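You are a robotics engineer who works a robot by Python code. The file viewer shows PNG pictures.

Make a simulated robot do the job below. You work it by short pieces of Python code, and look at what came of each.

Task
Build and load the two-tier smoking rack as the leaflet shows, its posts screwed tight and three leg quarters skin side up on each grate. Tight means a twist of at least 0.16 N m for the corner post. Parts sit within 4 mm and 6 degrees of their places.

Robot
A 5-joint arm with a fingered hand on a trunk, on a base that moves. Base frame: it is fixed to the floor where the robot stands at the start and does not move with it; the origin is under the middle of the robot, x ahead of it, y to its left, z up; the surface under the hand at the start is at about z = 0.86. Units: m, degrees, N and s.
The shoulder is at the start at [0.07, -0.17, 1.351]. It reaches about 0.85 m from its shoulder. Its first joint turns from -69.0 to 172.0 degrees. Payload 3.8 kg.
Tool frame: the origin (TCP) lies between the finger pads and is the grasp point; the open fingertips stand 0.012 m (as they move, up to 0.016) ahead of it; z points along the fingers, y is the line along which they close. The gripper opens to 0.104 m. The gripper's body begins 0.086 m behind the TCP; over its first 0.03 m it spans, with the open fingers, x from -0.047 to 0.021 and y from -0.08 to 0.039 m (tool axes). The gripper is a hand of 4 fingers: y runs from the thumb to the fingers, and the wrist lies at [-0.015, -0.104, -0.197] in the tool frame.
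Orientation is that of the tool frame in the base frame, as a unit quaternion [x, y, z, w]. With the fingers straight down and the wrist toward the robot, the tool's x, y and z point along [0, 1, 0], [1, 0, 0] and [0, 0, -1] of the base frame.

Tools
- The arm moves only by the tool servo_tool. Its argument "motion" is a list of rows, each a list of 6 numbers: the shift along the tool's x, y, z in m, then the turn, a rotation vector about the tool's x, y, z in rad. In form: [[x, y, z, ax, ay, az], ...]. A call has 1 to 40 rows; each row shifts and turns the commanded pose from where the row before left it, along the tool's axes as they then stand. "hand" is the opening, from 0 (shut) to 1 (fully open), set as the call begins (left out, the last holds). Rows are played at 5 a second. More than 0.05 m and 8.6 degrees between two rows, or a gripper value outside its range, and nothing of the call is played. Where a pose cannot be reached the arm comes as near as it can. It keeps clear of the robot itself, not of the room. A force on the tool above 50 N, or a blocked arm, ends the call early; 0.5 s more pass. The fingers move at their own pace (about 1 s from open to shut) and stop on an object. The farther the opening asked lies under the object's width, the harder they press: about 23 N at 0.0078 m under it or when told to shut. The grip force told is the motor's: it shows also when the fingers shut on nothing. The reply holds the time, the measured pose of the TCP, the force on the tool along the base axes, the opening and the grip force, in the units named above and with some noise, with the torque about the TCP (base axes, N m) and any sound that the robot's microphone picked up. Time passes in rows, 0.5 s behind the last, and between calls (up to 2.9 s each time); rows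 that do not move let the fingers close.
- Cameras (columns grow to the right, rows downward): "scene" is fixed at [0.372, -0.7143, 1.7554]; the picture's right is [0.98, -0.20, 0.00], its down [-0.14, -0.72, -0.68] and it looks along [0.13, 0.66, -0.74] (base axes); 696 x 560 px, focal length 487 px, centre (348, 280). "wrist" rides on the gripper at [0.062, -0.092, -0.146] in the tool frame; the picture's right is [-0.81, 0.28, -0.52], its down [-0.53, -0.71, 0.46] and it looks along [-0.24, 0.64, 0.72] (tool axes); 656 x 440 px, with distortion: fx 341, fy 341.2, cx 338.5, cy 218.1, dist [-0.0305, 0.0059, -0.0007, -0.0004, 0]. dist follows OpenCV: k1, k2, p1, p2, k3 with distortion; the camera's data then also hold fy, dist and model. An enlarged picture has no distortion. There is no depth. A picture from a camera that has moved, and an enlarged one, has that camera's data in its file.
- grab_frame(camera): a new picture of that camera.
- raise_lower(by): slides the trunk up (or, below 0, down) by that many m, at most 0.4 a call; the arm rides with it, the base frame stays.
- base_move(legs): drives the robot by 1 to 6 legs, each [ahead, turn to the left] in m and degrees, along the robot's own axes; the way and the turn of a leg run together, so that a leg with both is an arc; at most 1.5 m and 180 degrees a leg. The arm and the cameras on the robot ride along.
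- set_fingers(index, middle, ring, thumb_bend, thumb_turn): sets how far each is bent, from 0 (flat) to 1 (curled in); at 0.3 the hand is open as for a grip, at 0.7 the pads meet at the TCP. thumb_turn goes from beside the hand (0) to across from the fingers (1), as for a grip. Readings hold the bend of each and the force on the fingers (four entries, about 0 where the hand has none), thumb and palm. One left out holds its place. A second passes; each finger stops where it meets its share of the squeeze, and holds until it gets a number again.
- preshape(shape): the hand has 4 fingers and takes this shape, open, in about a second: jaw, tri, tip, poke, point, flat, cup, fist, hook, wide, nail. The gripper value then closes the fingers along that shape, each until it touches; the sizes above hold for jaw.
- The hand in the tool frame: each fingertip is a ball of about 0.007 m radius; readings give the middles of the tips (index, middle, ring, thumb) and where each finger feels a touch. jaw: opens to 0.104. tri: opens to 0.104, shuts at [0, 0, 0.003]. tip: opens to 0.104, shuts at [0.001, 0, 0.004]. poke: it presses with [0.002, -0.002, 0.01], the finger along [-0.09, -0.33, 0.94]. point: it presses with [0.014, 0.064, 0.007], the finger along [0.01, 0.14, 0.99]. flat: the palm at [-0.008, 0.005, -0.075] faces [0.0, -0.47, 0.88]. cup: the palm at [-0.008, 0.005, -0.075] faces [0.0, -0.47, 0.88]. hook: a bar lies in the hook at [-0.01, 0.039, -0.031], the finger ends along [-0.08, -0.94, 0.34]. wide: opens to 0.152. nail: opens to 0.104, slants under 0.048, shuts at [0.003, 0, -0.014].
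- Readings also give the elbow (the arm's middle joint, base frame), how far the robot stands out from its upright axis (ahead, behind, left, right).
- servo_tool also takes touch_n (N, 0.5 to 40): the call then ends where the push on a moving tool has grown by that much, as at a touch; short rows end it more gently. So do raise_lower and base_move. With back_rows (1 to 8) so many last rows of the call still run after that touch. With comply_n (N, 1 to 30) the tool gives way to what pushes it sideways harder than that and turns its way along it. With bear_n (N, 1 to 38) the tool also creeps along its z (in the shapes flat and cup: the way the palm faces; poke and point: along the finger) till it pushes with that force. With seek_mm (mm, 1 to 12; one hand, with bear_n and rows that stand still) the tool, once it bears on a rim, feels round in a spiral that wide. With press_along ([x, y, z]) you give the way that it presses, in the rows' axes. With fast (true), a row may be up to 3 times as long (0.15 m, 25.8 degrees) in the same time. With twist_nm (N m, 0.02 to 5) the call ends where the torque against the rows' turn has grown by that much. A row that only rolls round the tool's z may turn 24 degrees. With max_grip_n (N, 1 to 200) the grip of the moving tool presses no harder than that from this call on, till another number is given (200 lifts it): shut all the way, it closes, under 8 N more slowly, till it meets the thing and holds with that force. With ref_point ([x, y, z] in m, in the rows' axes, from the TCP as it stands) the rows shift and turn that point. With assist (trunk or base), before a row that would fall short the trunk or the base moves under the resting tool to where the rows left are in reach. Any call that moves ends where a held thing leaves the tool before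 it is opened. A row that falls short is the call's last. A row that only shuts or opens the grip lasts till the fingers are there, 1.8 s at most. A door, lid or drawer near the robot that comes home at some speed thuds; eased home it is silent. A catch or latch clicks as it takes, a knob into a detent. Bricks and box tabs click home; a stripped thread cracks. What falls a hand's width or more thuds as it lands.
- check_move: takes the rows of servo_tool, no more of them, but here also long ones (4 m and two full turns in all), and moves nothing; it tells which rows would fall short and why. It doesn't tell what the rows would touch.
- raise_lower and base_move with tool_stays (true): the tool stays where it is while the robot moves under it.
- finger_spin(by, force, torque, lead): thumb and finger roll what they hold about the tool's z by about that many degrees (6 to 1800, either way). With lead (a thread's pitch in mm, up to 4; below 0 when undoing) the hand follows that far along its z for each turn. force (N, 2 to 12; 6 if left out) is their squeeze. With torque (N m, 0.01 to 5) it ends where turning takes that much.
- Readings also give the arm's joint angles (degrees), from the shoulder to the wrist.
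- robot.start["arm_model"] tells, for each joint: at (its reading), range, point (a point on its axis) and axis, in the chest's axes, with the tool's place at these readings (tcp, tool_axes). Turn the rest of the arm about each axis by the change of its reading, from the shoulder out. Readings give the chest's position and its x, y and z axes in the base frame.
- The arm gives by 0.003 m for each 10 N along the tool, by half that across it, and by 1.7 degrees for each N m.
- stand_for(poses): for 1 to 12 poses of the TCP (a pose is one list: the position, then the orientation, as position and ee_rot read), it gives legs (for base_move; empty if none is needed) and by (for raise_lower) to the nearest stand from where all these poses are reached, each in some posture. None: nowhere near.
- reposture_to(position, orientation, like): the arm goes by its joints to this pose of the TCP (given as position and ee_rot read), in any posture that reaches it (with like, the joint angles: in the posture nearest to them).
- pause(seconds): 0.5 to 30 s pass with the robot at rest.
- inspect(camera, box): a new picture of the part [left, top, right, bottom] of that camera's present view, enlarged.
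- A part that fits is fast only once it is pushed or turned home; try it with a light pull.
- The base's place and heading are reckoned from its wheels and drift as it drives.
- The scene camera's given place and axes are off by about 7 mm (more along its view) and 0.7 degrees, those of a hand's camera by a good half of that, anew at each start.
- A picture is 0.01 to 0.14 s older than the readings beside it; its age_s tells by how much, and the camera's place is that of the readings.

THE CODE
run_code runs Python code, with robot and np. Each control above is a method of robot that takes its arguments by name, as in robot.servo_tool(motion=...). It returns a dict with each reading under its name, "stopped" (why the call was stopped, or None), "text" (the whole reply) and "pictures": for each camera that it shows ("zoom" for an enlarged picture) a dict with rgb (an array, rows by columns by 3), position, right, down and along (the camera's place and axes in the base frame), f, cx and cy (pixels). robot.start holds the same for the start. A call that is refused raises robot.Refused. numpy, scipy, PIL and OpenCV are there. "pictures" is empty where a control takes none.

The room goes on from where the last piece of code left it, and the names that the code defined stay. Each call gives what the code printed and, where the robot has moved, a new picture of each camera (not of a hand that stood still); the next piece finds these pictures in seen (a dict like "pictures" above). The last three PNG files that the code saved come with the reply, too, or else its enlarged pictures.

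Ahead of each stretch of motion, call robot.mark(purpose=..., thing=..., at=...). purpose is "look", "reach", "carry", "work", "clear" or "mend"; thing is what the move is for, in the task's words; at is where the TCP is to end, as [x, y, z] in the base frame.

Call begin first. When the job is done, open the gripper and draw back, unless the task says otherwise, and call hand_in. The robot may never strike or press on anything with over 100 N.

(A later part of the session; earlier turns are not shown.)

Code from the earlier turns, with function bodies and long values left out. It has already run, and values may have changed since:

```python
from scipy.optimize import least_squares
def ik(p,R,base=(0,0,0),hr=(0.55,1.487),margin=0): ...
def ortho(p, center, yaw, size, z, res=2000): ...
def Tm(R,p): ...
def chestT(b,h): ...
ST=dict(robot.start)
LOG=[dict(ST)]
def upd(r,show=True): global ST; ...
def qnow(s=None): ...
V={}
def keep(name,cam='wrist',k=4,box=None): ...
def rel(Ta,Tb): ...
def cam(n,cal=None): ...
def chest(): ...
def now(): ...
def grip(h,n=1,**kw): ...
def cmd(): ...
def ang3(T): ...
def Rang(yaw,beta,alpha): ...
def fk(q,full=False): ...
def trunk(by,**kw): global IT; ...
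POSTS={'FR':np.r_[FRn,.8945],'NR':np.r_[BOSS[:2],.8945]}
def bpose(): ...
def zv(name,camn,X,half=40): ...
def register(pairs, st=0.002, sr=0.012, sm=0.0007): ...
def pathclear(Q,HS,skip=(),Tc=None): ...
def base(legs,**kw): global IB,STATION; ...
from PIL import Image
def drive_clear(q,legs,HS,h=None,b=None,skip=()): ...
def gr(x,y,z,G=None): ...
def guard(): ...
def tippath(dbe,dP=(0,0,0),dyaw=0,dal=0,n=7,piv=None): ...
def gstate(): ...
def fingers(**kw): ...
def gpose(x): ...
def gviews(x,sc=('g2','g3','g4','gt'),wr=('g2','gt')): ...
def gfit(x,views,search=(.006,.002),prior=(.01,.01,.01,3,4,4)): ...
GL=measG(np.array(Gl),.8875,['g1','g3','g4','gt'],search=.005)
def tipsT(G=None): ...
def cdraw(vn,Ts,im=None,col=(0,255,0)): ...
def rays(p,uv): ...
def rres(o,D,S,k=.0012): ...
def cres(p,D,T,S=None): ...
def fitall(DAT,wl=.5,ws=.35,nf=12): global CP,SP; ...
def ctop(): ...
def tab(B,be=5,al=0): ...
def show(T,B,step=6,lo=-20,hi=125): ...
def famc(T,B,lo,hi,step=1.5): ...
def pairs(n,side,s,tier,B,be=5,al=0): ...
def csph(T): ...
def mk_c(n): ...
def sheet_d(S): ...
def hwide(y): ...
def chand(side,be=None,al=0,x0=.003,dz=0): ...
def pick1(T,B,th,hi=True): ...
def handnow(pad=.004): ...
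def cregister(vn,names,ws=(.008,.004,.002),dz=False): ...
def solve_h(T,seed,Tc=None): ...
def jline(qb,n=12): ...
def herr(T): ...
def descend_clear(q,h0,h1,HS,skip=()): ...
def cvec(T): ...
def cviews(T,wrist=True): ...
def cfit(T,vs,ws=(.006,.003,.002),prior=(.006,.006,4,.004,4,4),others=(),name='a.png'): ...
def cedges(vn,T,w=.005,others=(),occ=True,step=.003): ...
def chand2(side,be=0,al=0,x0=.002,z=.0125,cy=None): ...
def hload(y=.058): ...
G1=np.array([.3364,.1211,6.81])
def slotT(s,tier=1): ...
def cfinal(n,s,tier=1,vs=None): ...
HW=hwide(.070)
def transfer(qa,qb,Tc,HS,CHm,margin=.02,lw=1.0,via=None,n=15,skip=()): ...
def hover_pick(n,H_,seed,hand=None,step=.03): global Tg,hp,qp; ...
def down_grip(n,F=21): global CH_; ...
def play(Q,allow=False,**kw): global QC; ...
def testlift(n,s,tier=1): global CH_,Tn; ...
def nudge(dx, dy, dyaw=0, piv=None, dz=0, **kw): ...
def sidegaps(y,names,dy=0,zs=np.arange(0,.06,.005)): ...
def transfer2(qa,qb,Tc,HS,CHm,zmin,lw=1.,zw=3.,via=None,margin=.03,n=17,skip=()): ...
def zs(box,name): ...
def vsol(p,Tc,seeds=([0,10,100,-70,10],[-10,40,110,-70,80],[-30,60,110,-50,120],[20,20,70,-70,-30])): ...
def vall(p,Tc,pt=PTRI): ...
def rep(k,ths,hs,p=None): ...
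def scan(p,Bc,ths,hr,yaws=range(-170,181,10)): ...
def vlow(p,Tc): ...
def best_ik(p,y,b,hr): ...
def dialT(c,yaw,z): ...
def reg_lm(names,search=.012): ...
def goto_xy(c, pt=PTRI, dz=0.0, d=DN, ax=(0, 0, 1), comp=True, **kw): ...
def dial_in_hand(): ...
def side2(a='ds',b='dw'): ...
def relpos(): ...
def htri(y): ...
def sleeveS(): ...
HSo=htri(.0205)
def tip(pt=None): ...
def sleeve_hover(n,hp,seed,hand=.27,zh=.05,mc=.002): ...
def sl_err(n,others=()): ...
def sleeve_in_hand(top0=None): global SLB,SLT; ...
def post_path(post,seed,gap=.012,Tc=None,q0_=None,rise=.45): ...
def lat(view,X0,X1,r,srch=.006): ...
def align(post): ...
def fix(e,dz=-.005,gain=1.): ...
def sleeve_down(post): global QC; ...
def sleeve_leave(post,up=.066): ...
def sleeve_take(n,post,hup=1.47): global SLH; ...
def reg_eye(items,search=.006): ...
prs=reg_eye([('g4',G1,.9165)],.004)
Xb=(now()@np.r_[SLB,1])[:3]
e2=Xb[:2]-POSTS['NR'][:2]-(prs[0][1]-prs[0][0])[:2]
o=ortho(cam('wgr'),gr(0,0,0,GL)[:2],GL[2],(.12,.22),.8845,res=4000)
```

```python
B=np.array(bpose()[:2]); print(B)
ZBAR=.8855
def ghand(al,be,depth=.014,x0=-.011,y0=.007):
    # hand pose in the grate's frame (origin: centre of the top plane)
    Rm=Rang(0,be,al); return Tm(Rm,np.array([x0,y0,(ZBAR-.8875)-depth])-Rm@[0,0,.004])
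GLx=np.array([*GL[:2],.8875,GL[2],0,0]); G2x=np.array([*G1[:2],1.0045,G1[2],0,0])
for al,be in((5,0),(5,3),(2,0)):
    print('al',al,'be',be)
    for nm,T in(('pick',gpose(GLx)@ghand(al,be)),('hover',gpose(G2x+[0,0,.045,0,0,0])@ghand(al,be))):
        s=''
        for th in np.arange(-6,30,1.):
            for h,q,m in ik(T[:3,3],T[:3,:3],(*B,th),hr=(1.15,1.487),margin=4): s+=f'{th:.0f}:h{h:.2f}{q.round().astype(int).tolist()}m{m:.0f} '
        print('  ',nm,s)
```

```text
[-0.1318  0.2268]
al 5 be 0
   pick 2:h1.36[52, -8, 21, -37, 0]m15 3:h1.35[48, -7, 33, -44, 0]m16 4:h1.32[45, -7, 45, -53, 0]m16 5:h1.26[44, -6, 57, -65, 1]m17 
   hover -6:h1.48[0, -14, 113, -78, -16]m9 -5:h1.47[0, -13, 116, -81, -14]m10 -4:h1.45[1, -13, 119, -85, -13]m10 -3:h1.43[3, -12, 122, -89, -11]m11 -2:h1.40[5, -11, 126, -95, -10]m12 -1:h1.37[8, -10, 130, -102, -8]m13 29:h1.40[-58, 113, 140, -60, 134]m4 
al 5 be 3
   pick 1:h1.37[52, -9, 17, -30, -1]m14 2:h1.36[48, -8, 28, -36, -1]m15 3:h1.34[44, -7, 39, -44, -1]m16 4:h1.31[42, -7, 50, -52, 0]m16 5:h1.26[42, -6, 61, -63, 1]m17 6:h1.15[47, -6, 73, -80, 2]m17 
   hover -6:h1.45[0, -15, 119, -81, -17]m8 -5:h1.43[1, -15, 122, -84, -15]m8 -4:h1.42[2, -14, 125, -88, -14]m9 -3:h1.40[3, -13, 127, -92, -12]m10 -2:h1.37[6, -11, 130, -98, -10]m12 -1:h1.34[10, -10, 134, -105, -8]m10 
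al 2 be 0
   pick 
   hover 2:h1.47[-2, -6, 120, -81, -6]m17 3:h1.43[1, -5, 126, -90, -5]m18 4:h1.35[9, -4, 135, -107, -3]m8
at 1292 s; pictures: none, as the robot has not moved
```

```python
guard()
def gpick_q(th=None,h=1.31,be=1.,Tc=None):
    # picking posture at trunk height h: position, yaw and pitch exact, roll as the arm allows
    M=(chest() if Tc is None else Tc).copy(); M[2,3]=h
    def f(y): T=gpose(GLx)@ghand(y[5],be); return rel(M@fk(y[:5]),T)*[1e3,1e3,1e3,300,300,300]
    s=least_squares(f,[42,-4,45,-52,0,3.]); return s.x[:5],s.x[5],np.abs(s.fun).max()
for th in(8,9.5,11):
    for h in(1.28,1.32): print(th,h,[np.round(v,1) for v in gpick_q(h=h,Tc=chestT((*B,th),h))])
legs=[[0,float((9.3-bpose()[2])/1.019)]]
dc=drive_clear(qnow(),legs,HSo); print(dc); assert dc[0][0]>.02
Tg=gpose(GLx)@ghand(3,1)
robot.mark(purpose='reach',thing='second grate',at=Tg[:3,3].tolist())
r=base(legs)
r=upd(robot.preshape(shape='wide'))
qp,al,e_=gpick_q(h=1.31); print(qp,al,e_)
HG=hwide(.0425)
Q=jline(qp,20); print(pathclear(Q,HW),descend_clear(qp,chest()[2,3],1.31,HG,('grates','table','sheet')))
```

```text
8 1.28 [array([ 41.3,  -3.2,  59.5, -62.8,   2. ]), np.float64(3.6), np.float64(0.0)]
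8 1.32 [array([ 41.2,  -3. ,  51.8, -54.9,   1.9]), np.float64(3.5), np.float64(0.0)]
9.5 1.28 [array([ 40.4,  -1.7,  61.3, -63.7,   2.7]), np.float64(2.9), np.float64(0.0)]
9.5 1.32 [array([ 40.1,  -1.6,  53.9, -55.9,   2.6]), np.float64(2.9), np.float64(0.0)]
11 1.28 [array([ 39.5,  -0.2,  63.1, -64.6,   3.4]), np.float64(2.2), np.float64(0.0)]
11 1.32 [array([ 39.1,  -0.2,  55.9, -56.9,   3.4]), np.float64(2.2), np.float64(0.0)]
((0.0506, 'pNR'), array([-0.132,  0.227,  9.3  ]))
t 1293.0 stop None p [0.3395, -0.0079, 1.0894] yaw -33.8 zax [ 0.016  0.025 -1.   ] F [0.2, 0.3, 0.3] Tq [-0.01, 0.0, -0.02] w 0.0271 g 0.1 q [-2.8, 26.6, 0.0, 129.7, 0.0, -99.7, 50.5] chest [-0.1228, 0.231, 1.4615]
   base [-0.1337  0.226   9.1607] []
t 1293.9 stop None p [0.3395, -0.0078, 1.0899] yaw -33.8 zax [ 0.016  0.025 -1.   ] F [0.6, 0.6, 0.0] Tq [-0.02, 0.0, 0.01] w 0.148 g 0.1 q [-2.8, 26.5, 0.0, 129.7, 0.0, -99.7, 50.5] chest [-0.1224, 0.2317, 1.4615]
[ 40.6983  -1.9963  54.7605 -57.4058   2.4629] 3.042636996272768 5.551115123125783e-13
(0.0376, 'pFR') (0.0547, 'c1')
at 1294 s; pictures: scene, wrist
```

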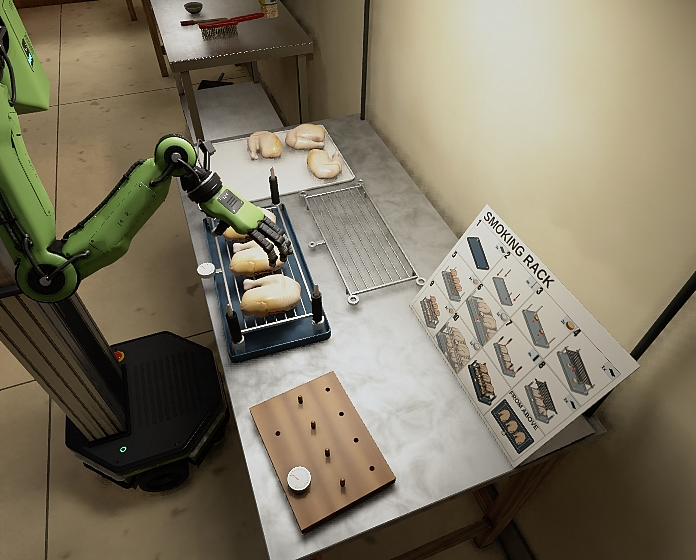

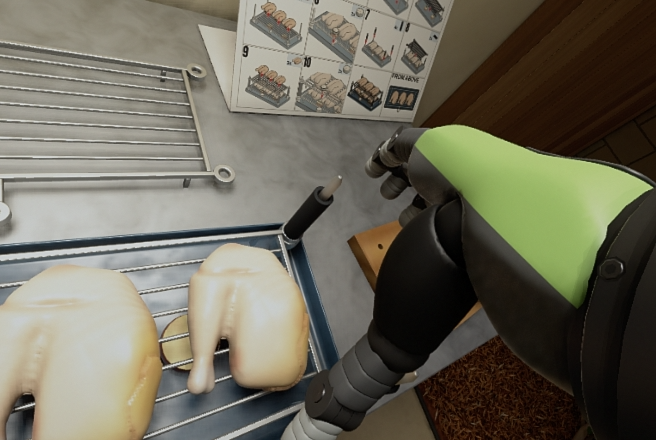

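```python
guard()
prs=reg_eye([('g4',GL,.8875),('g3',GL,.8875)],.006); register(prs,st=.003,sr=.008)
qp,al,e_=gpick_q(h=1.30); Tg=gpose(GLx)@ghand(al,1); print(qp,al)
Q=jline(qp,20); pc=pathclear(Q,HW); print(pc); assert pc[0]>.025
r=play(Q,step=.035,ang=6,hold=0,free=False,hand=.462)
r=trunk(-(now()[2,3]-Tg[2,3]-.045))
print(ST['fingertips'],herr(Tg))
prs=reg_eye([('g2',GL,.8875)],.005)
print(tipsT(GL))
```

```text
g4 [-1.4  0.4  0. ]
   g3 [-1.3  0.9  0. ]
   registered [ 1.51  0.07 -0.05] res [array([-0.1, -0.2]), array([0. , 0.2])] base [-0.1318  0.2268  9.0563]
[ 40.4034  -2.0857  57.3071 -59.6566   2.4581] 3.1144347862813655
(0.0394, 'pFR')
t 1297.0 stop None p [0.5944, 0.2102, 1.0349] yaw 7.7 zax [ 0.008  0.054 -0.998] F [-0.1, 0.5, 0.5] Tq [-0.02, -0.02, -0.02] w 0.0706 g 0.1 q [40.5, -2.1, 0.0, 57.0, 0.0, -59.7, 2.6] chest [-0.1225, 0.2316, 1.4615]
   rows 12 now [0.5842 0.2137 1.0359] err [-0.3  0.4 -1.1 -4.4 -1.5 -1.8] []
t 1298.9 stop None p [0.5948, 0.2112, 0.9199] yaw 7.7 zax [ 0.004  0.06  -0.998] F [0.0, 0.1, 0.3] Tq [-0.03, -0.01, 0.01] w 0.0706 g 0.0 q [40.7, -2.1, 0.0, 56.9, 0.0, -59.7, 2.6] chest [-0.1211, 0.2331, 1.3446]
   trunk []
[[0.0061, 0.0423, 0.0039], [-0.011, 0.0421, 0.0039], [-0.0274, 0.0426, 0.0002], [0.0001, -0.0427, 0.0031]] (array([ 1.1,  0.9, 45.1]), array([-0.1, -0.2,  0.1]))
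   g2 [ 0.3 -0.4  0. ]
[[0.0325, 0.0138, 0.9177], [0.0323, -0.0033, 0.9167], [0.0328, -0.0199, 0.9195], [-0.0525, 0.0079, 0.9169]]
at 1299 s; pictures: scene, wrist, t.png
```

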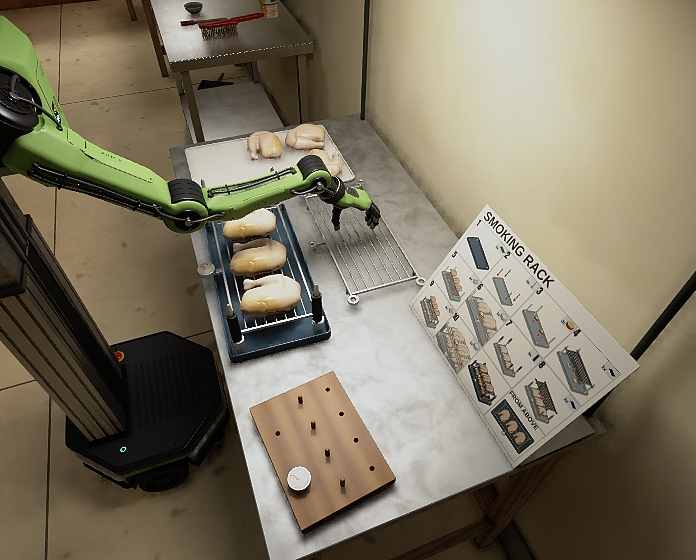

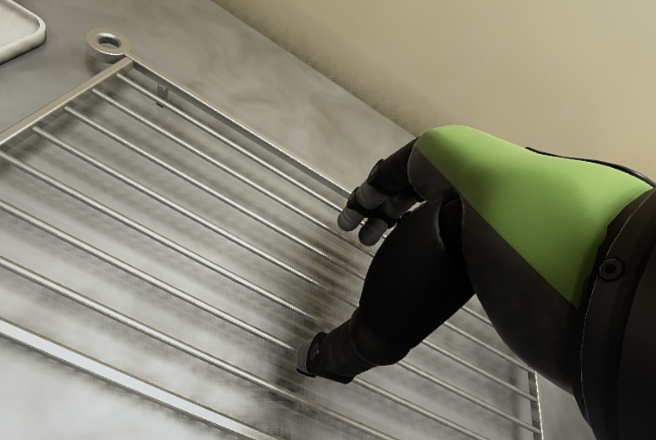

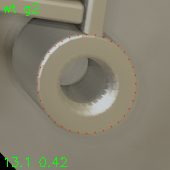

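```python
keep('wgr','wrist',2); zv('ds','scene',gr(0,-.03,ZBAR,GL),30)
def bars(G,z,views=(('wgr',.03,.08),('ds',-.10,-.05))):
    A=[];y=[]
    for v,y0,y1 in views:
        for x in(-.066,-.044,-.022,0,.022,.044):
            n,d=lat(v,gr(x,y0,z,G),gr(x,y1,z,G),.0015,.004); ex=gr(1,0,0,G)-gr(0,0,0,G); A.append([n@ex,n[2]]); y.append(d)
    s=least_squares(lambda p:(np.array(A)@p-y)*1e3,[0,0],loss='soft_l1',f_scale=.3); print('   bars dx,dz mm',(s.x*1e3).round(1),'res',s.fun.round(1)); return s.x
bx=bars(GL,ZBAR)
Image.fromarray(np.clip(V['ds']['rgb'],0,255).astype(np.uint8)).save('a.png')
```

```text
bars dx,dz mm [ 1.5 -2. ] res [-0.1  0.8  0.3  0.5 -0.2 -0.1 -0.2 -0.6 -0.6  0.   0.2  0.2]
at 1299 s; pictures: a.png
```

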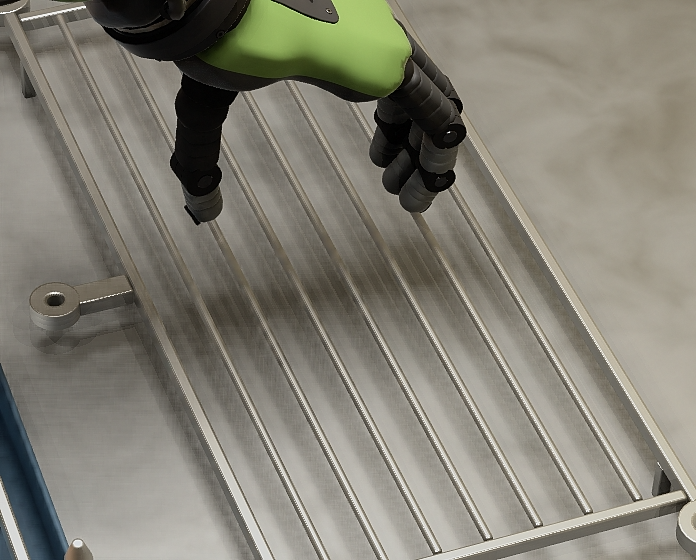

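```python
guard()
zt=np.mean([t[2] for t in tipsT(GL)[:2]])
r=trunk(-(zt-.899))
zt=np.mean([t[2] for t in tipsT(GL)[:2]])
r=trunk(-(zt-.876),touch_n=3); gstate(); print(tipsT(GL))
if r['stopped']: QC=qnow().copy()
zv('ds','scene',gr(-.01,0,ZBAR,GL),25); zv('dw','wrist',gr(0,0.0,ZBAR,GL),110); side2()
```

```text
t 1299.9 stop None p [0.5951, 0.2113, 0.9028] yaw 7.7 zax [ 0.004  0.06  -0.998] F [-0.6, 0.1, -0.5] Tq [-0.04, -0.02, 0.02] w 0.0706 g 0.0 q [40.7, -2.1, 0.0, 56.8, 0.0, -59.6, 2.6] chest [-0.1203, 0.2329, 1.3275]
   trunk []
t 1301.6 stop the force on the tool changed by as much as was asked; the commanded pose is now the measured one p [0.5971, 0.2096, 0.8884] yaw 7.7 zax [ 0.009  0.056 -0.998] F [-0.3, 0.0, 1.1] Tq [-0.01, -0.03, 0.03] w 0.0706 g 0.0 q [40.5, -2.0, 0.0, 57.3, 0.0, -59.7, 2.6] chest [-0.1214, 0.2322, 1.3123]
   trunk ['touch: [-, [-0.0108, 0.0508, 0.0019], -, -]', 'stopped: the force on the tool changed by as much as was asked; the commanded pose is now the measured one']
   ff [0.0, 1.6, 0.0, 0.0, 0.0, 0.1] bend [0.43, 0.43, 0.43, 0.42, 0.99] cont [None, [0.2, 8.7, -2.0], None, None] F [-0.07, -0.1, 0.34] Tq [-0.01, -0.03, 0.03] ang [8.3 1.1 3.1]
[[0.033, 0.0125, 0.8861], [0.0327, -0.0046, 0.8851], [0.0331, -0.0211, 0.8879], [-0.0521, 0.0067, 0.885]]
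at 1302 s; pictures: scene, wrist, a.png
```

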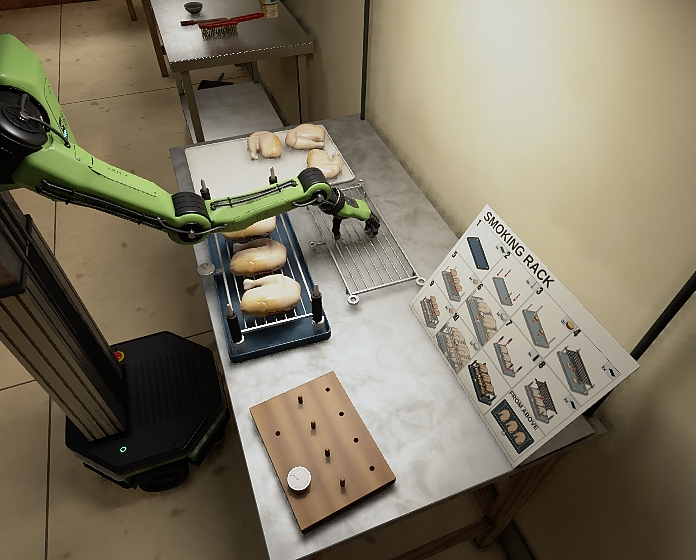

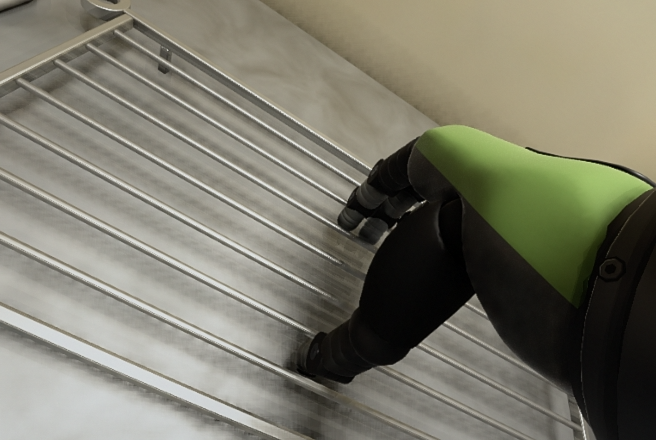

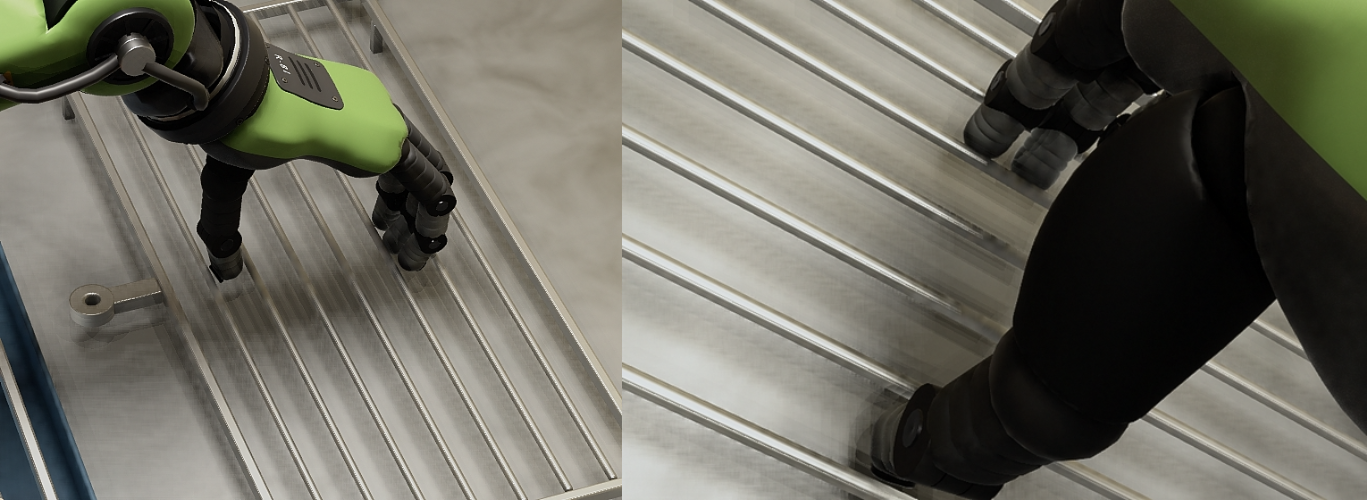

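```python
guard()
r=grip(.25,n=2,max_grip_n=3); gstate(); print(tipsT(GL))
r=trunk(-.007,touch_n=7); gstate(); print(tipsT(GL))
if r['stopped']: QC=qnow().copy()
zv('ds','scene',gr(-.01,0,ZBAR,GL),25); zv('dw','wrist',gr(0,0.0,ZBAR,GL),110); side2()
```

```text
t 1302.5 stop None p [0.5973, 0.2101, 0.8886] yaw 7.8 zax [ 0.012  0.056 -0.998] F [-1.2, -0.5, 0.7] Tq [0.0, -0.08, 0.0] w 0.0662 g 3.0 q [40.6, -2.0, 0.0, 57.2, 0.0, -59.6, 2.5] chest [-0.1213, 0.2322, 1.3122]
    [1.0, 2.6, 0.8, 0.1, 2.9, 0.1] [[0.0066, 0.0398, 0.0038], [-0.0109, 0.0399, 0.0028], [-0.0283, 0.0398, -0.0002], [0.0001, -0.0427, 0.0031]] ['mean force: [0.4, -0.44, 0.91]', 'touch: [[0.0062, 0.0341, 0.0043], [-0.0114, 0.0462, 0.0021], [-0.0287, 0.0347, -0.0002], [-0.0003, -0.0364, 0.0025]]']
   ff [1.0, 2.6, 0.8, 0.1, 2.9, 0.1] bend [0.45, 0.45, 0.46, 0.44, 0.99] cont [[-0.4, -5.7, 0.5], [-0.5, 6.3, -0.7], [-0.4, -5.1, 0.0], [-0.4, 6.3, -0.6]] F [0.4, -0.44, 0.91] Tq [0.0, -0.08, 0.0] ang [8.3 1.2 3.1]
[[0.0312, 0.013, 0.8867], [0.0313, -0.0045, 0.8868], [0.0311, -0.0221, 0.8889], [-0.0513, 0.0066, 0.8854]]
t 1303.8 stop the force on the tool changed by as much as was asked; the commanded pose is now the measured one p [0.5966, 0.2104, 0.8868] yaw 7.7 zax [ 0.027  0.059 -0.998] F [-1.3, 0.9, 1.1] Tq [-0.03, -0.09, -0.04] w 0.0658 g 2.7 q [40.1, -2.0, 0.0, 58.9, 0.0, -59.9, 2.5] chest [-0.1215, 0.2323, 1.3049]
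   trunk ['touch: [[0.0061, 0.034, 0.0038], [-0.0111, 0.0455, 0.0018], -, [0.0001, -0.0364, 0.0013]]', 'stopped: the force on the tool changed by as much as was asked; the commanded pose is now the measured one']
   ff [0.9, 3.7, 0.2, 0.0, 2.5, 0.1] bend [0.45, 0.45, 0.45, 0.45, 0.99] cont [[-0.5, -5.8, 0.0], [-0.3, 6.3, -2.1], None, [0.0, 6.3, -1.8]] F [0.4, -0.44, 0.91] Tq [-0.03, -0.09, -0.04] ang [8.3 2.1 3.1]
[[0.032, 0.0128, 0.8857], [0.0314, -0.0046, 0.8846], [0.0322, -0.0211, 0.8881], [-0.0505, 0.0064, 0.8831]]
at 1304 s; pictures: scene, wrist, a.png
```

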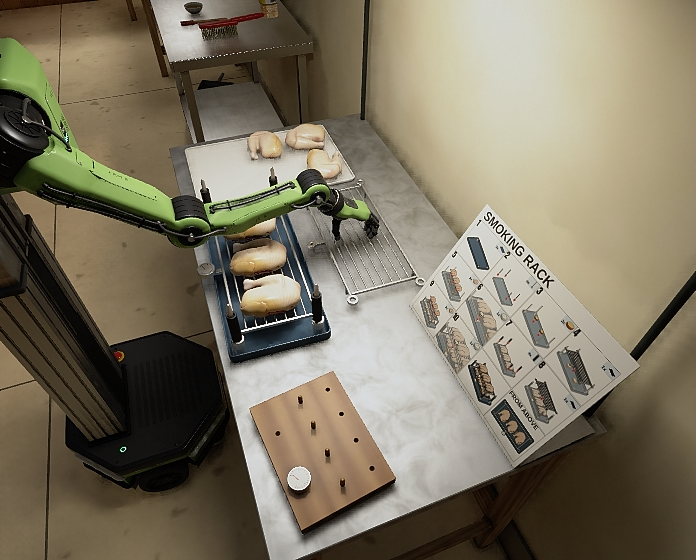

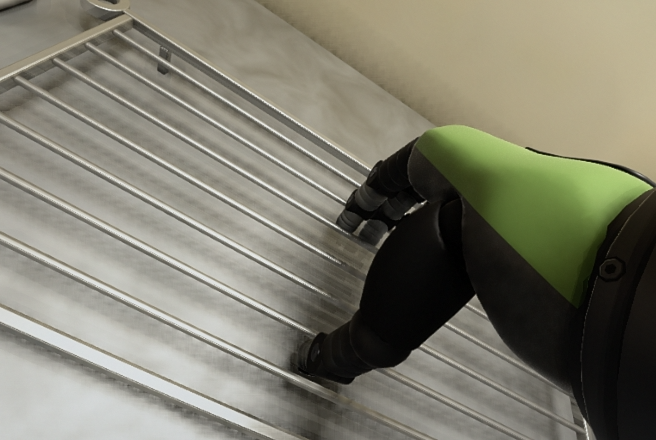

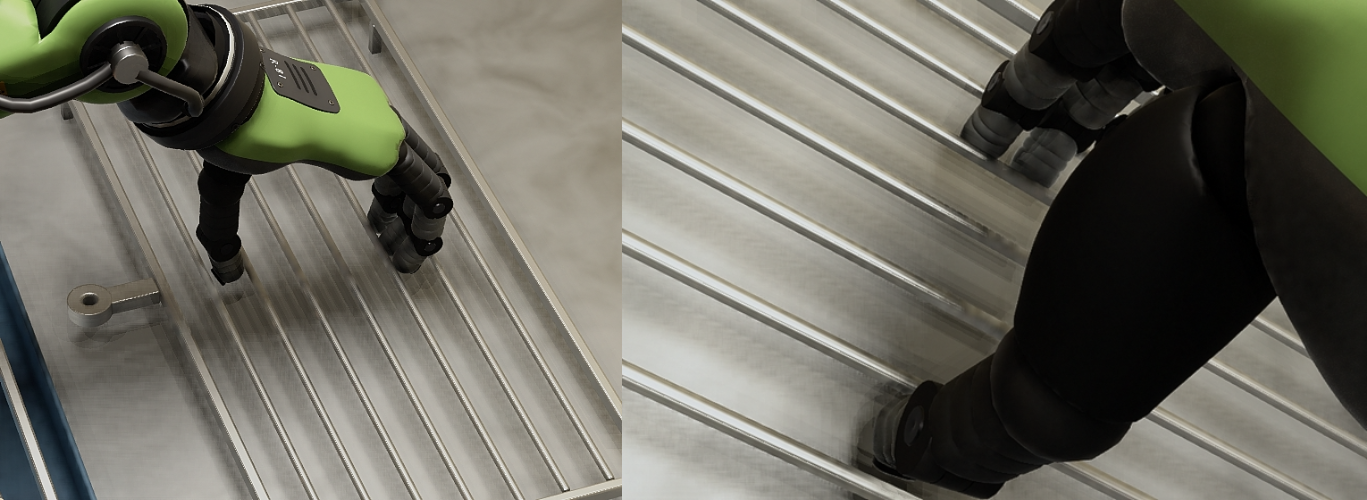

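```python
guard()
robot.mark(purpose='mend',thing='second grate',at=(now()[:3,3]+[-.011,-.0016,-.012]).tolist())
r=grip(.455,n=1)
r=trunk(.016,touch_n=8); gstate(); print(tipsT(GL)); assert not r['stopped']
r=fingers(index=.355,middle=.355,ring=.355,thumb_bend=.51)
tp=np.array(tipsT(GL)); print(tp)
mid=(tp[:3,0].mean()+tp[3,0])/2; dx=(.0322-.0518)/2-mid; print('span',tp[:3,0].mean()-tp[3,0],'shift',dx)
QC=qnow().copy()
ex=gr(1,0,0,GL)-gr(0,0,0,GL)
Q=tippath(.5-ang3(cmd())[1],ex*dx,piv=np.array([0,.01,.004]))
r=play(Q,step=.01,ang=3,hold=1,free=False); print(tipsT(GL),ang3(now()))
keep('wgr','wrist',2); zv('ds','scene',gr(0,-.03,ZBAR,GL),30); bx=bars(GL,ZBAR)
```

```text
t 1304.4 stop None p [0.597, 0.2103, 0.8868] yaw 7.7 zax [ 0.024  0.058 -0.998] F [-0.6, 0.3, 2.3] Tq [0.03, -0.11, 0.02] w 0.068 g 0.1 q [40.1, -2.0, 0.0, 58.8, 0.0, -59.9, 2.5] chest [-0.1213, 0.2323, 1.305]
    [0.1, 4.8, 0.0, 0.0, 0.0, 0.0] [[0.0057, 0.041, 0.0048], [-0.0108, 0.0386, 0.0026], [-0.0274, 0.0425, -0.0001], [0.0004, -0.0454, 0.003]] ['mean force: [-2.36, 0.54, 2.15]', 'touch: [-, [-0.0105, 0.0475, 0.0011], -, -]']
t 1305.9 stop None p [0.5975, 0.2106, 0.9015] yaw 7.7 zax [ 0.022  0.058 -0.998] F [0.3, 0.6, 0.7] Tq [0.01, -0.03, 0.0] w 0.0682 g 0.0 q [40.3, -2.0, 0.0, 58.4, 0.0, -59.9, 2.5] chest [-0.1219, 0.2329, 1.3212]
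   trunk []
   ff [0.0, 0.0, 0.0, 0.0, 0.1, 0.0] bend [0.44, 0.43, 0.44, 0.44, 0.99] cont None F [-2.36, 0.54, 2.15] Tq [0.01, -0.03, 0.0] ang [8.3 1.8 3.1]
[[0.0331, 0.0121, 0.8995], [0.0342, -0.0047, 0.9006], [0.0345, -0.0212, 0.9027], [-0.0512, 0.0064, 0.8979]]
t 1307.2 None tips [[6.0, 42.8, 4.1], [-11.8, 51.2, 2.7], [-27.4, 51.1, 0.1], [0.8, -32.0, 2.8]] F [0.3, 0.9, -0.5]
   ff [0.0, 0.1, 0.0, 0.1, 0.0, 0.0] bend [0.42, 0.37, 0.37, 0.5, 0.99] cont None F [0.11, 0.08, -0.08] Tq [-0.01, 0.01, 0.03] ang [8.3 1.7 3.1]
[[ 0.0345  0.0124  0.8995]
 [ 0.0429 -0.0054  0.9002]
 [ 0.0427 -0.0212  0.902 ]
 [-0.0403  0.0073  0.8984]]
span 0.08033333333333334 shift -0.009666666666666664
end q [ 39.1  -2.   61.  -62.6   2.5] ang [8.3 0.5 3.1] tcp [0.5779 0.212  0.9023] marg 21.0
t 1308.3 stop None p [0.5883, 0.2078, 0.9022] yaw 7.8 zax [-0.001  0.057 -0.998] F [-0.3, -0.2, 0.3] Tq [0.0, 0.01, -0.02] w 0.0602 g 0.1 q [39.2, -2.0, 0.0, 61.1, 0.0, -62.8, 2.6] chest [-0.1219, 0.233, 1.3212]
   rows 3 now [0.5783 0.2116 0.9036] err [ 0.3 -0.4  1.4 -0.7 -0.2 -1.4] []
[[0.0252, 0.012, 0.9002], [0.0346, -0.0049, 0.9009], [0.0353, -0.0221, 0.9024], [-0.0496, 0.0069, 0.9006]] (np.float64(8.243581859926035), np.float64(0.4520702128041259), np.float64(3.136323435215132))
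   bars dx,dz mm [-0.8  1. ] res [ 0.5  0.5  0.7  0.7 -0.1 -0.   0.  -0.  -0.  -0.8 -0.8 -0.8]
at 1308 s; pictures: scene, wrist, 2067_zoom.png, 2068_zoom.png, 2069_zoom.png
```

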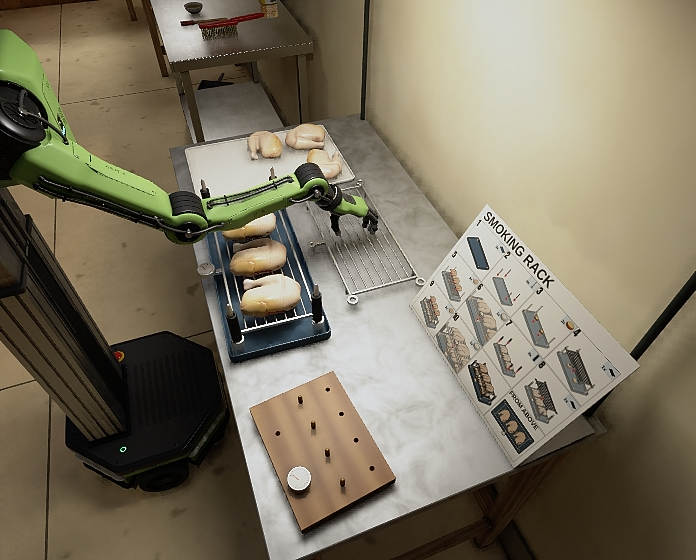

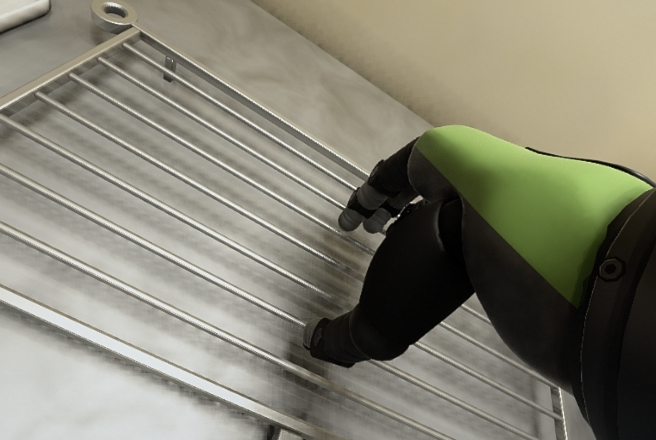

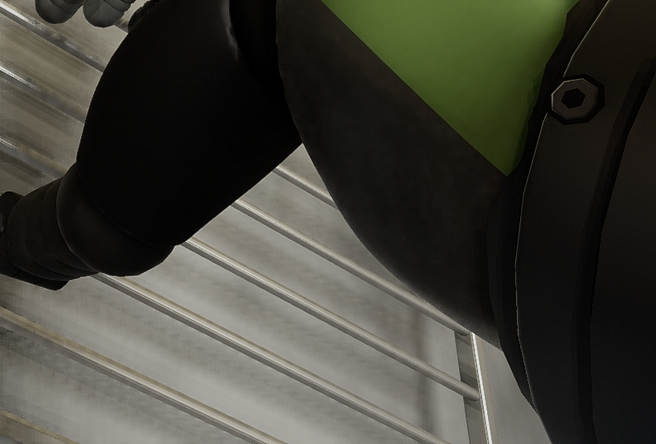

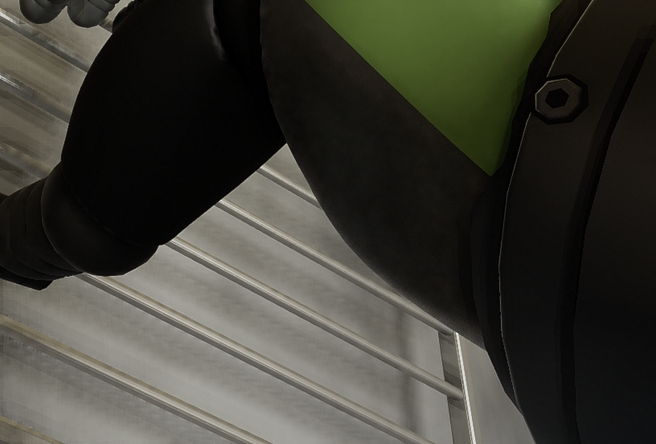

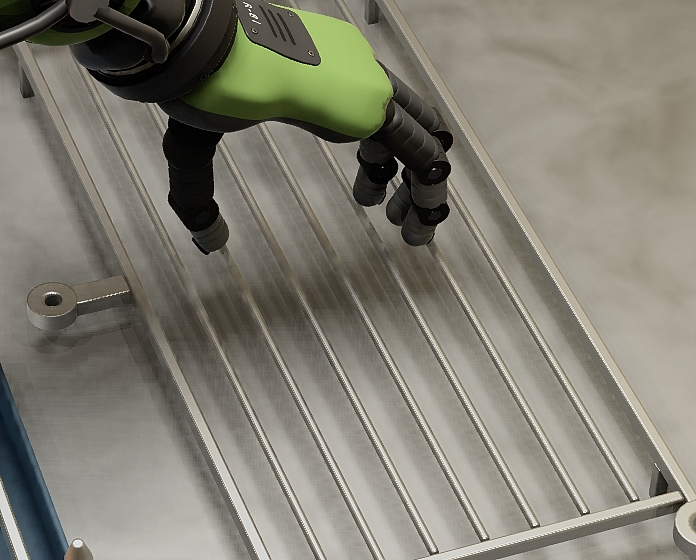

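```python
guard()
r=fingers(index=.36); print(r['text'][-400:])
print(tipsT(GL))
xg=gfit(GLx,gviews(GLx,('g3','g4','gt'),('g2',)),search=(.004,.002),prior=(.005,.005,.0003,2,.2,.2))
```

```text
t 1309.2 None tips [[6.4, 44.8, 3.3], [-10.8, 52.2, 2.5], [-27.9, 53.0, 0.1], [0.8, -32.0, 2.8]] F [0.6, -0.2, -0.3]
   ff [0.0, 0.0, 0.0, 0.0, 0.0, 0.0] bend [0.41, 0.35, 0.35, 0.5, 0.99] cont None F [0.43, 0.23, -0.2] Tq [0.01, 0.0, 0.0] ang [8.2 0.6 3.1]
0.0279, 0.053, 0.0001], [0.0008, -0.032, 0.0028]]
joint angles: [39.2, -2.0, 0.0, 61.1, 0.0, -62.7, 2.6]
elbow: [0.2054, 0.1228, 1.0758]
trunk travel left (down, up): [-0.775, 0.165]
robot x, y, heading: [-0.1214, 0.2344, 8.5]
stands out: [0.773, 0.272, 0.309, 0.309]
chest position: [-0.1219, 0.2329, 1.3212]
chest axes: [[0.9891, 0.1473, -0.0001], [-0.1473, 0.9891, 0.0001], [0.0001, -0.0001, 1.0]]
[[0.0276, 0.0124, 0.9013], [0.0349, -0.0049, 0.9012], [0.0356, -0.0221, 0.9027], [-0.0493, 0.007, 0.9007]]
grate [ 0.5963  0.2085  0.8876  8.1513 -0.0848  0.1304] res mm [-0.1  0.  -0.1  0.   0.5 -0.1 -0.1  0.2]
at 1309 s; pictures: scene, wrist, t.png
```

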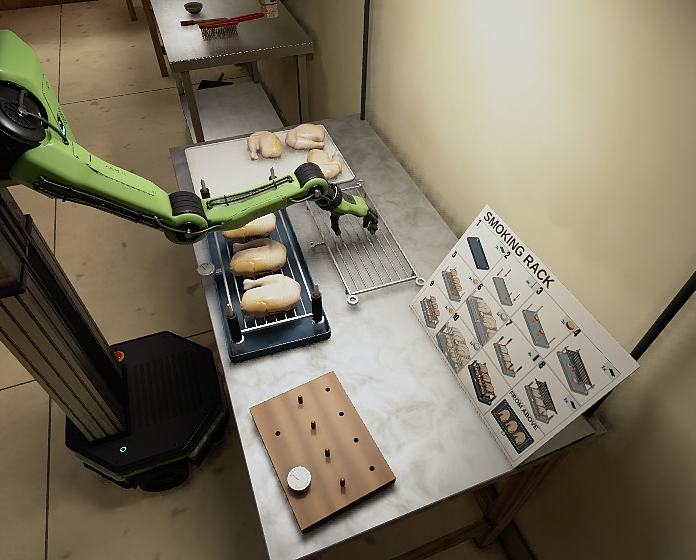

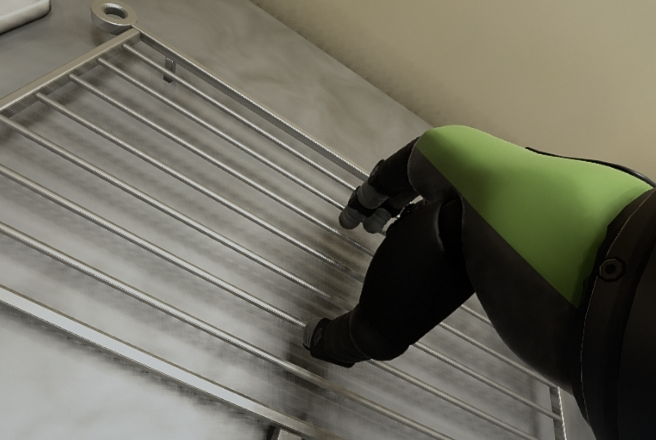

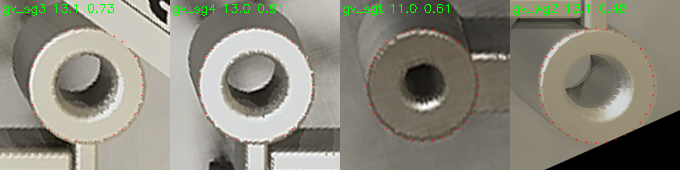

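```python
guard()
GL=(xg[0],xg[1],xg[3]); GLx=np.array([*GL[:2],.8875,GL[2],0,0])
Q=tippath(0,ex*-.0032,piv=np.array([0,.01,.004]))
r=play(Q,step=.01,ang=3,hold=2,free=False,hand=.585); print(ST['fingertips'])
r=fingers(thumb_bend=.505)
print(tipsT(GL),ang3(now()))
```

```text
end q [ 38.4  -2.1  62.3 -63.1   2.5] ang [8.3 0.5 3.1] tcp [0.5747 0.2116 0.9022] marg 20.9
t 1310.1 stop None p [0.5856, 0.2083, 0.901] yaw 7.8 zax [ 0.002  0.057 -0.998] F [0.3, 0.1, 0.1] Tq [-0.02, -0.01, 0.03] w 0.0868 g 0.0 q [38.5, -2.0, 0.0, 62.3, 0.0, -63.2, 2.6] chest [-0.1219, 0.2329, 1.3212]
   rows 4 now [0.5755 0.2111 0.9034] err [ 0.5 -0.7  1.2  1.  -0.1 -1.7] ['mean force: [0.26, 0.2, -0.16]']
[[0.0062, 0.051, 0.0031], [-0.011, 0.0502, 0.0039], [-0.0263, 0.0515, 0.0004], [0.0001, -0.0517, 0.0029]]
t 1311.4 None tips [[6.2, 51.0, 3.1], [-11.0, 50.2, 3.9], [-26.3, 51.5, 0.4], [2.3, -39.8, 4.2]] F [0.0, -0.5, 0.1]
   ff [0.0, 0.0, 0.0, 0.1, 0.0, 0.1] bend [0.36, 0.36, 0.36, 0.42, 0.98] cont None F [0.03, -0.02, 0.2] Tq [-0.01, -0.02, 0.02] ang [8.2 0.5 3.2]
[[0.0308, 0.012, 0.9011], [0.03, -0.0051, 0.8993], [0.0313, -0.0206, 0.902], [-0.06, 0.008, 0.8989]] (np.float64(8.221740849109336), np.float64(0.5480862862798404), np.float64(3.155530973068404))
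at 1311 s; pictures: scene, wrist
```

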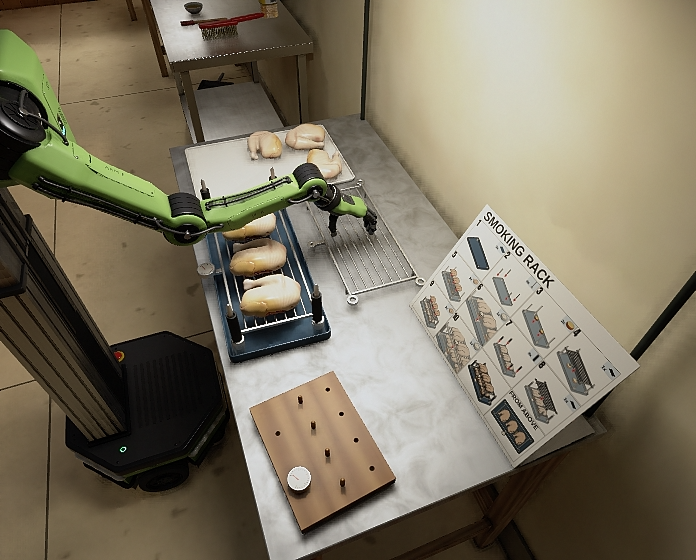

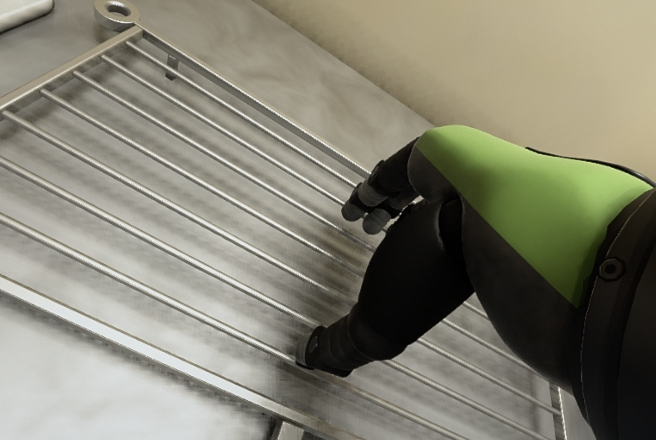

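```python
guard()
r=fingers(thumb_bend=.505)
print(tipsT(GL),ang3(now()))
```

```text
t 1312.3 None tips [[6.2, 51.0, 3.1], [-11.0, 50.2, 3.9], [-26.3, 51.5, 0.4], [2.0, -36.9, 3.9]] F [0.5, 0.1, -0.8]
   ff [0.0, 0.0, 0.0, 0.0, 0.0, 0.0] bend [0.36, 0.36, 0.36, 0.44, 0.98] cont None F [0.05, 0.16, 0.29] Tq [-0.01, 0.02, -0.04] ang [8.2 0.5 3.2]
[[0.0308, 0.012, 0.9011], [0.03, -0.0051, 0.8993], [0.0313, -0.0206, 0.902], [-0.0571, 0.0078, 0.8992]] (np.float64(8.221767316275242), np.float64(0.5472962744743137), np.float64(3.155589375201849))
at 1312 s; pictures: scene, wrist
```

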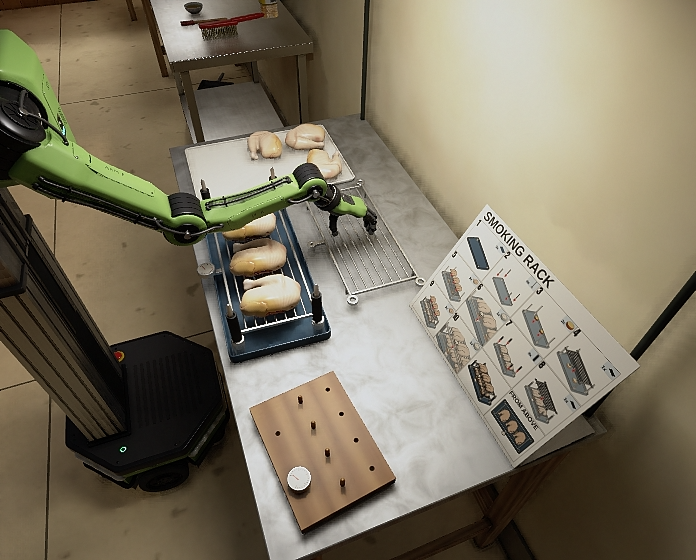

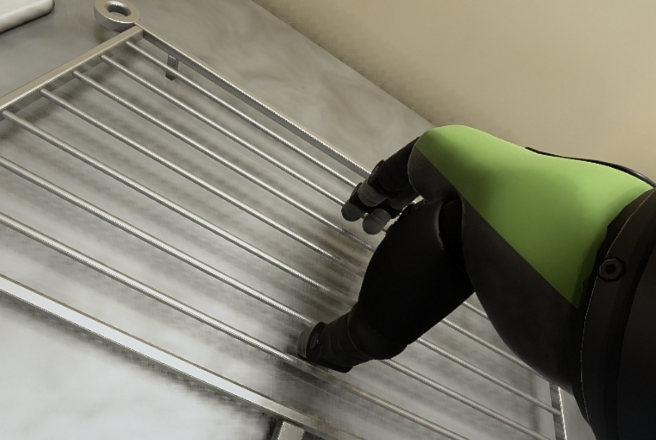

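```python
guard()
r=upd(robot.servo_tool(motion=[[0]*6],max_grip_n=9)); print(ST['fingertips'],ST['bend'])
if ST['fingertips'][3][1]<-.0345: r=fingers(thumb_bend=.5)
print(tipsT(GL),ang3(now()))
```

```text
t 1312.8 stop None p [0.5856, 0.2082, 0.901] yaw 7.8 zax [ 0.002  0.057 -0.998] F [0.1, 0.2, 1.0] Tq [0.02, -0.02, 0.04] w 0.0712 g 0.0 q [38.5, -2.0, 0.0, 62.3, 0.0, -63.2, 2.6] chest [-0.1219, 0.2329, 1.3212]
[[0.0062, 0.051, 0.0031], [-0.011, 0.0502, 0.0039], [-0.0263, 0.0515, 0.0004], [0.0024, -0.0354, 0.0038]] [0.36, 0.36, 0.36, 0.45, 0.98]
t 1313.6 None tips [[6.2, 51.0, 3.1], [-11.0, 50.2, 3.9], [-26.3, 51.5, 0.4], [3.0, -34.4, 3.8]] F [0.4, 0.5, 0.1]
   ff [0.0, 0.1, 0.0, 0.0, 0.1, 0.0] bend [0.36, 0.36, 0.36, 0.45, 0.98] cont None F [0.24, 0.22, -0.04] Tq [0.0, 0.05, -0.02] ang [8.2 0.5 3.2]
[[0.0307, 0.0121, 0.9011], [0.03, -0.0051, 0.8993], [0.0313, -0.0205, 0.902], [-0.0547, 0.0088, 0.8994]] (np.float64(8.221810911002676), np.float64(0.5459950786231893), np.float64(3.1556855677288618))
at 1314 s; pictures: scene, wrist
```

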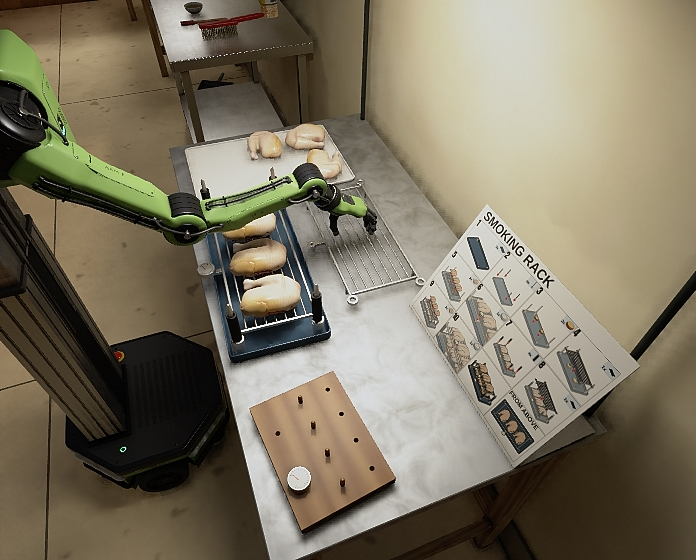

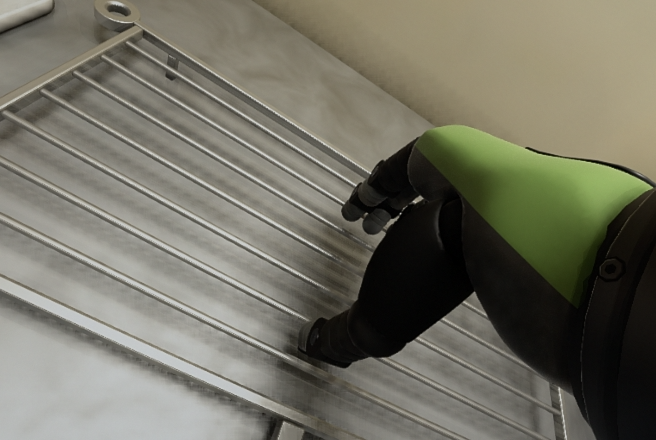

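```python
guard()
robot.mark(purpose='reach',thing='second grate',at=(now()[:3,3]+[0,0,-.028]).tolist())
zt=np.mean([t[2] for t in tipsT(GL)[:2]])
r=trunk(-(zt-.876),touch_n=4); gstate(); print(tipsT(GL))
if r['stopped']: QC=qnow().copy()
zv('ds','scene',gr(-.01,0,ZBAR,GL),25); zv('dw','wrist',gr(0,0.0,ZBAR,GL),110); side2()
```

```text
t 1315.6 stop the force on the tool changed by as much as was asked; the commanded pose is now the measured one p [0.5857, 0.2087, 0.886] yaw 7.5 zax [ 0.006  0.058 -0.998] F [2.4, 1.0, 1.4] Tq [0.0, 0.05, -0.03] w 0.0702 g 2.5 q [38.5, -2.0, 0.0, 62.1, 0.0, -62.8, 2.6] chest [-0.1207, 0.2325, 1.306]
   trunk ['touch: [-, [-0.0116, 0.0582, -0.0009], -, [0.0022, -0.0436, -0.0016]]', 'stopped: the force on the tool changed by as much as was asked; the commanded pose is now the measured one']
   ff [0.1, 1.1, 0.1, 0.1, 3.7, 0.0] bend [0.36, 0.37, 0.36, 0.5, 0.98] cont [None, [-0.9, 8.3, -5.7], None, [-1.5, -9.1, -3.6]] F [0.24, 0.22, -0.04] Tq [0.0, 0.05, -0.03] ang [8.2 0.7 3.2]
[[0.0316, 0.0121, 0.8854], [0.0305, -0.0047, 0.8828], [0.0321, -0.0205, 0.8863], [-0.0539, 0.0094, 0.8853]]
at 1316 s; pictures: scene, wrist, a.png
```

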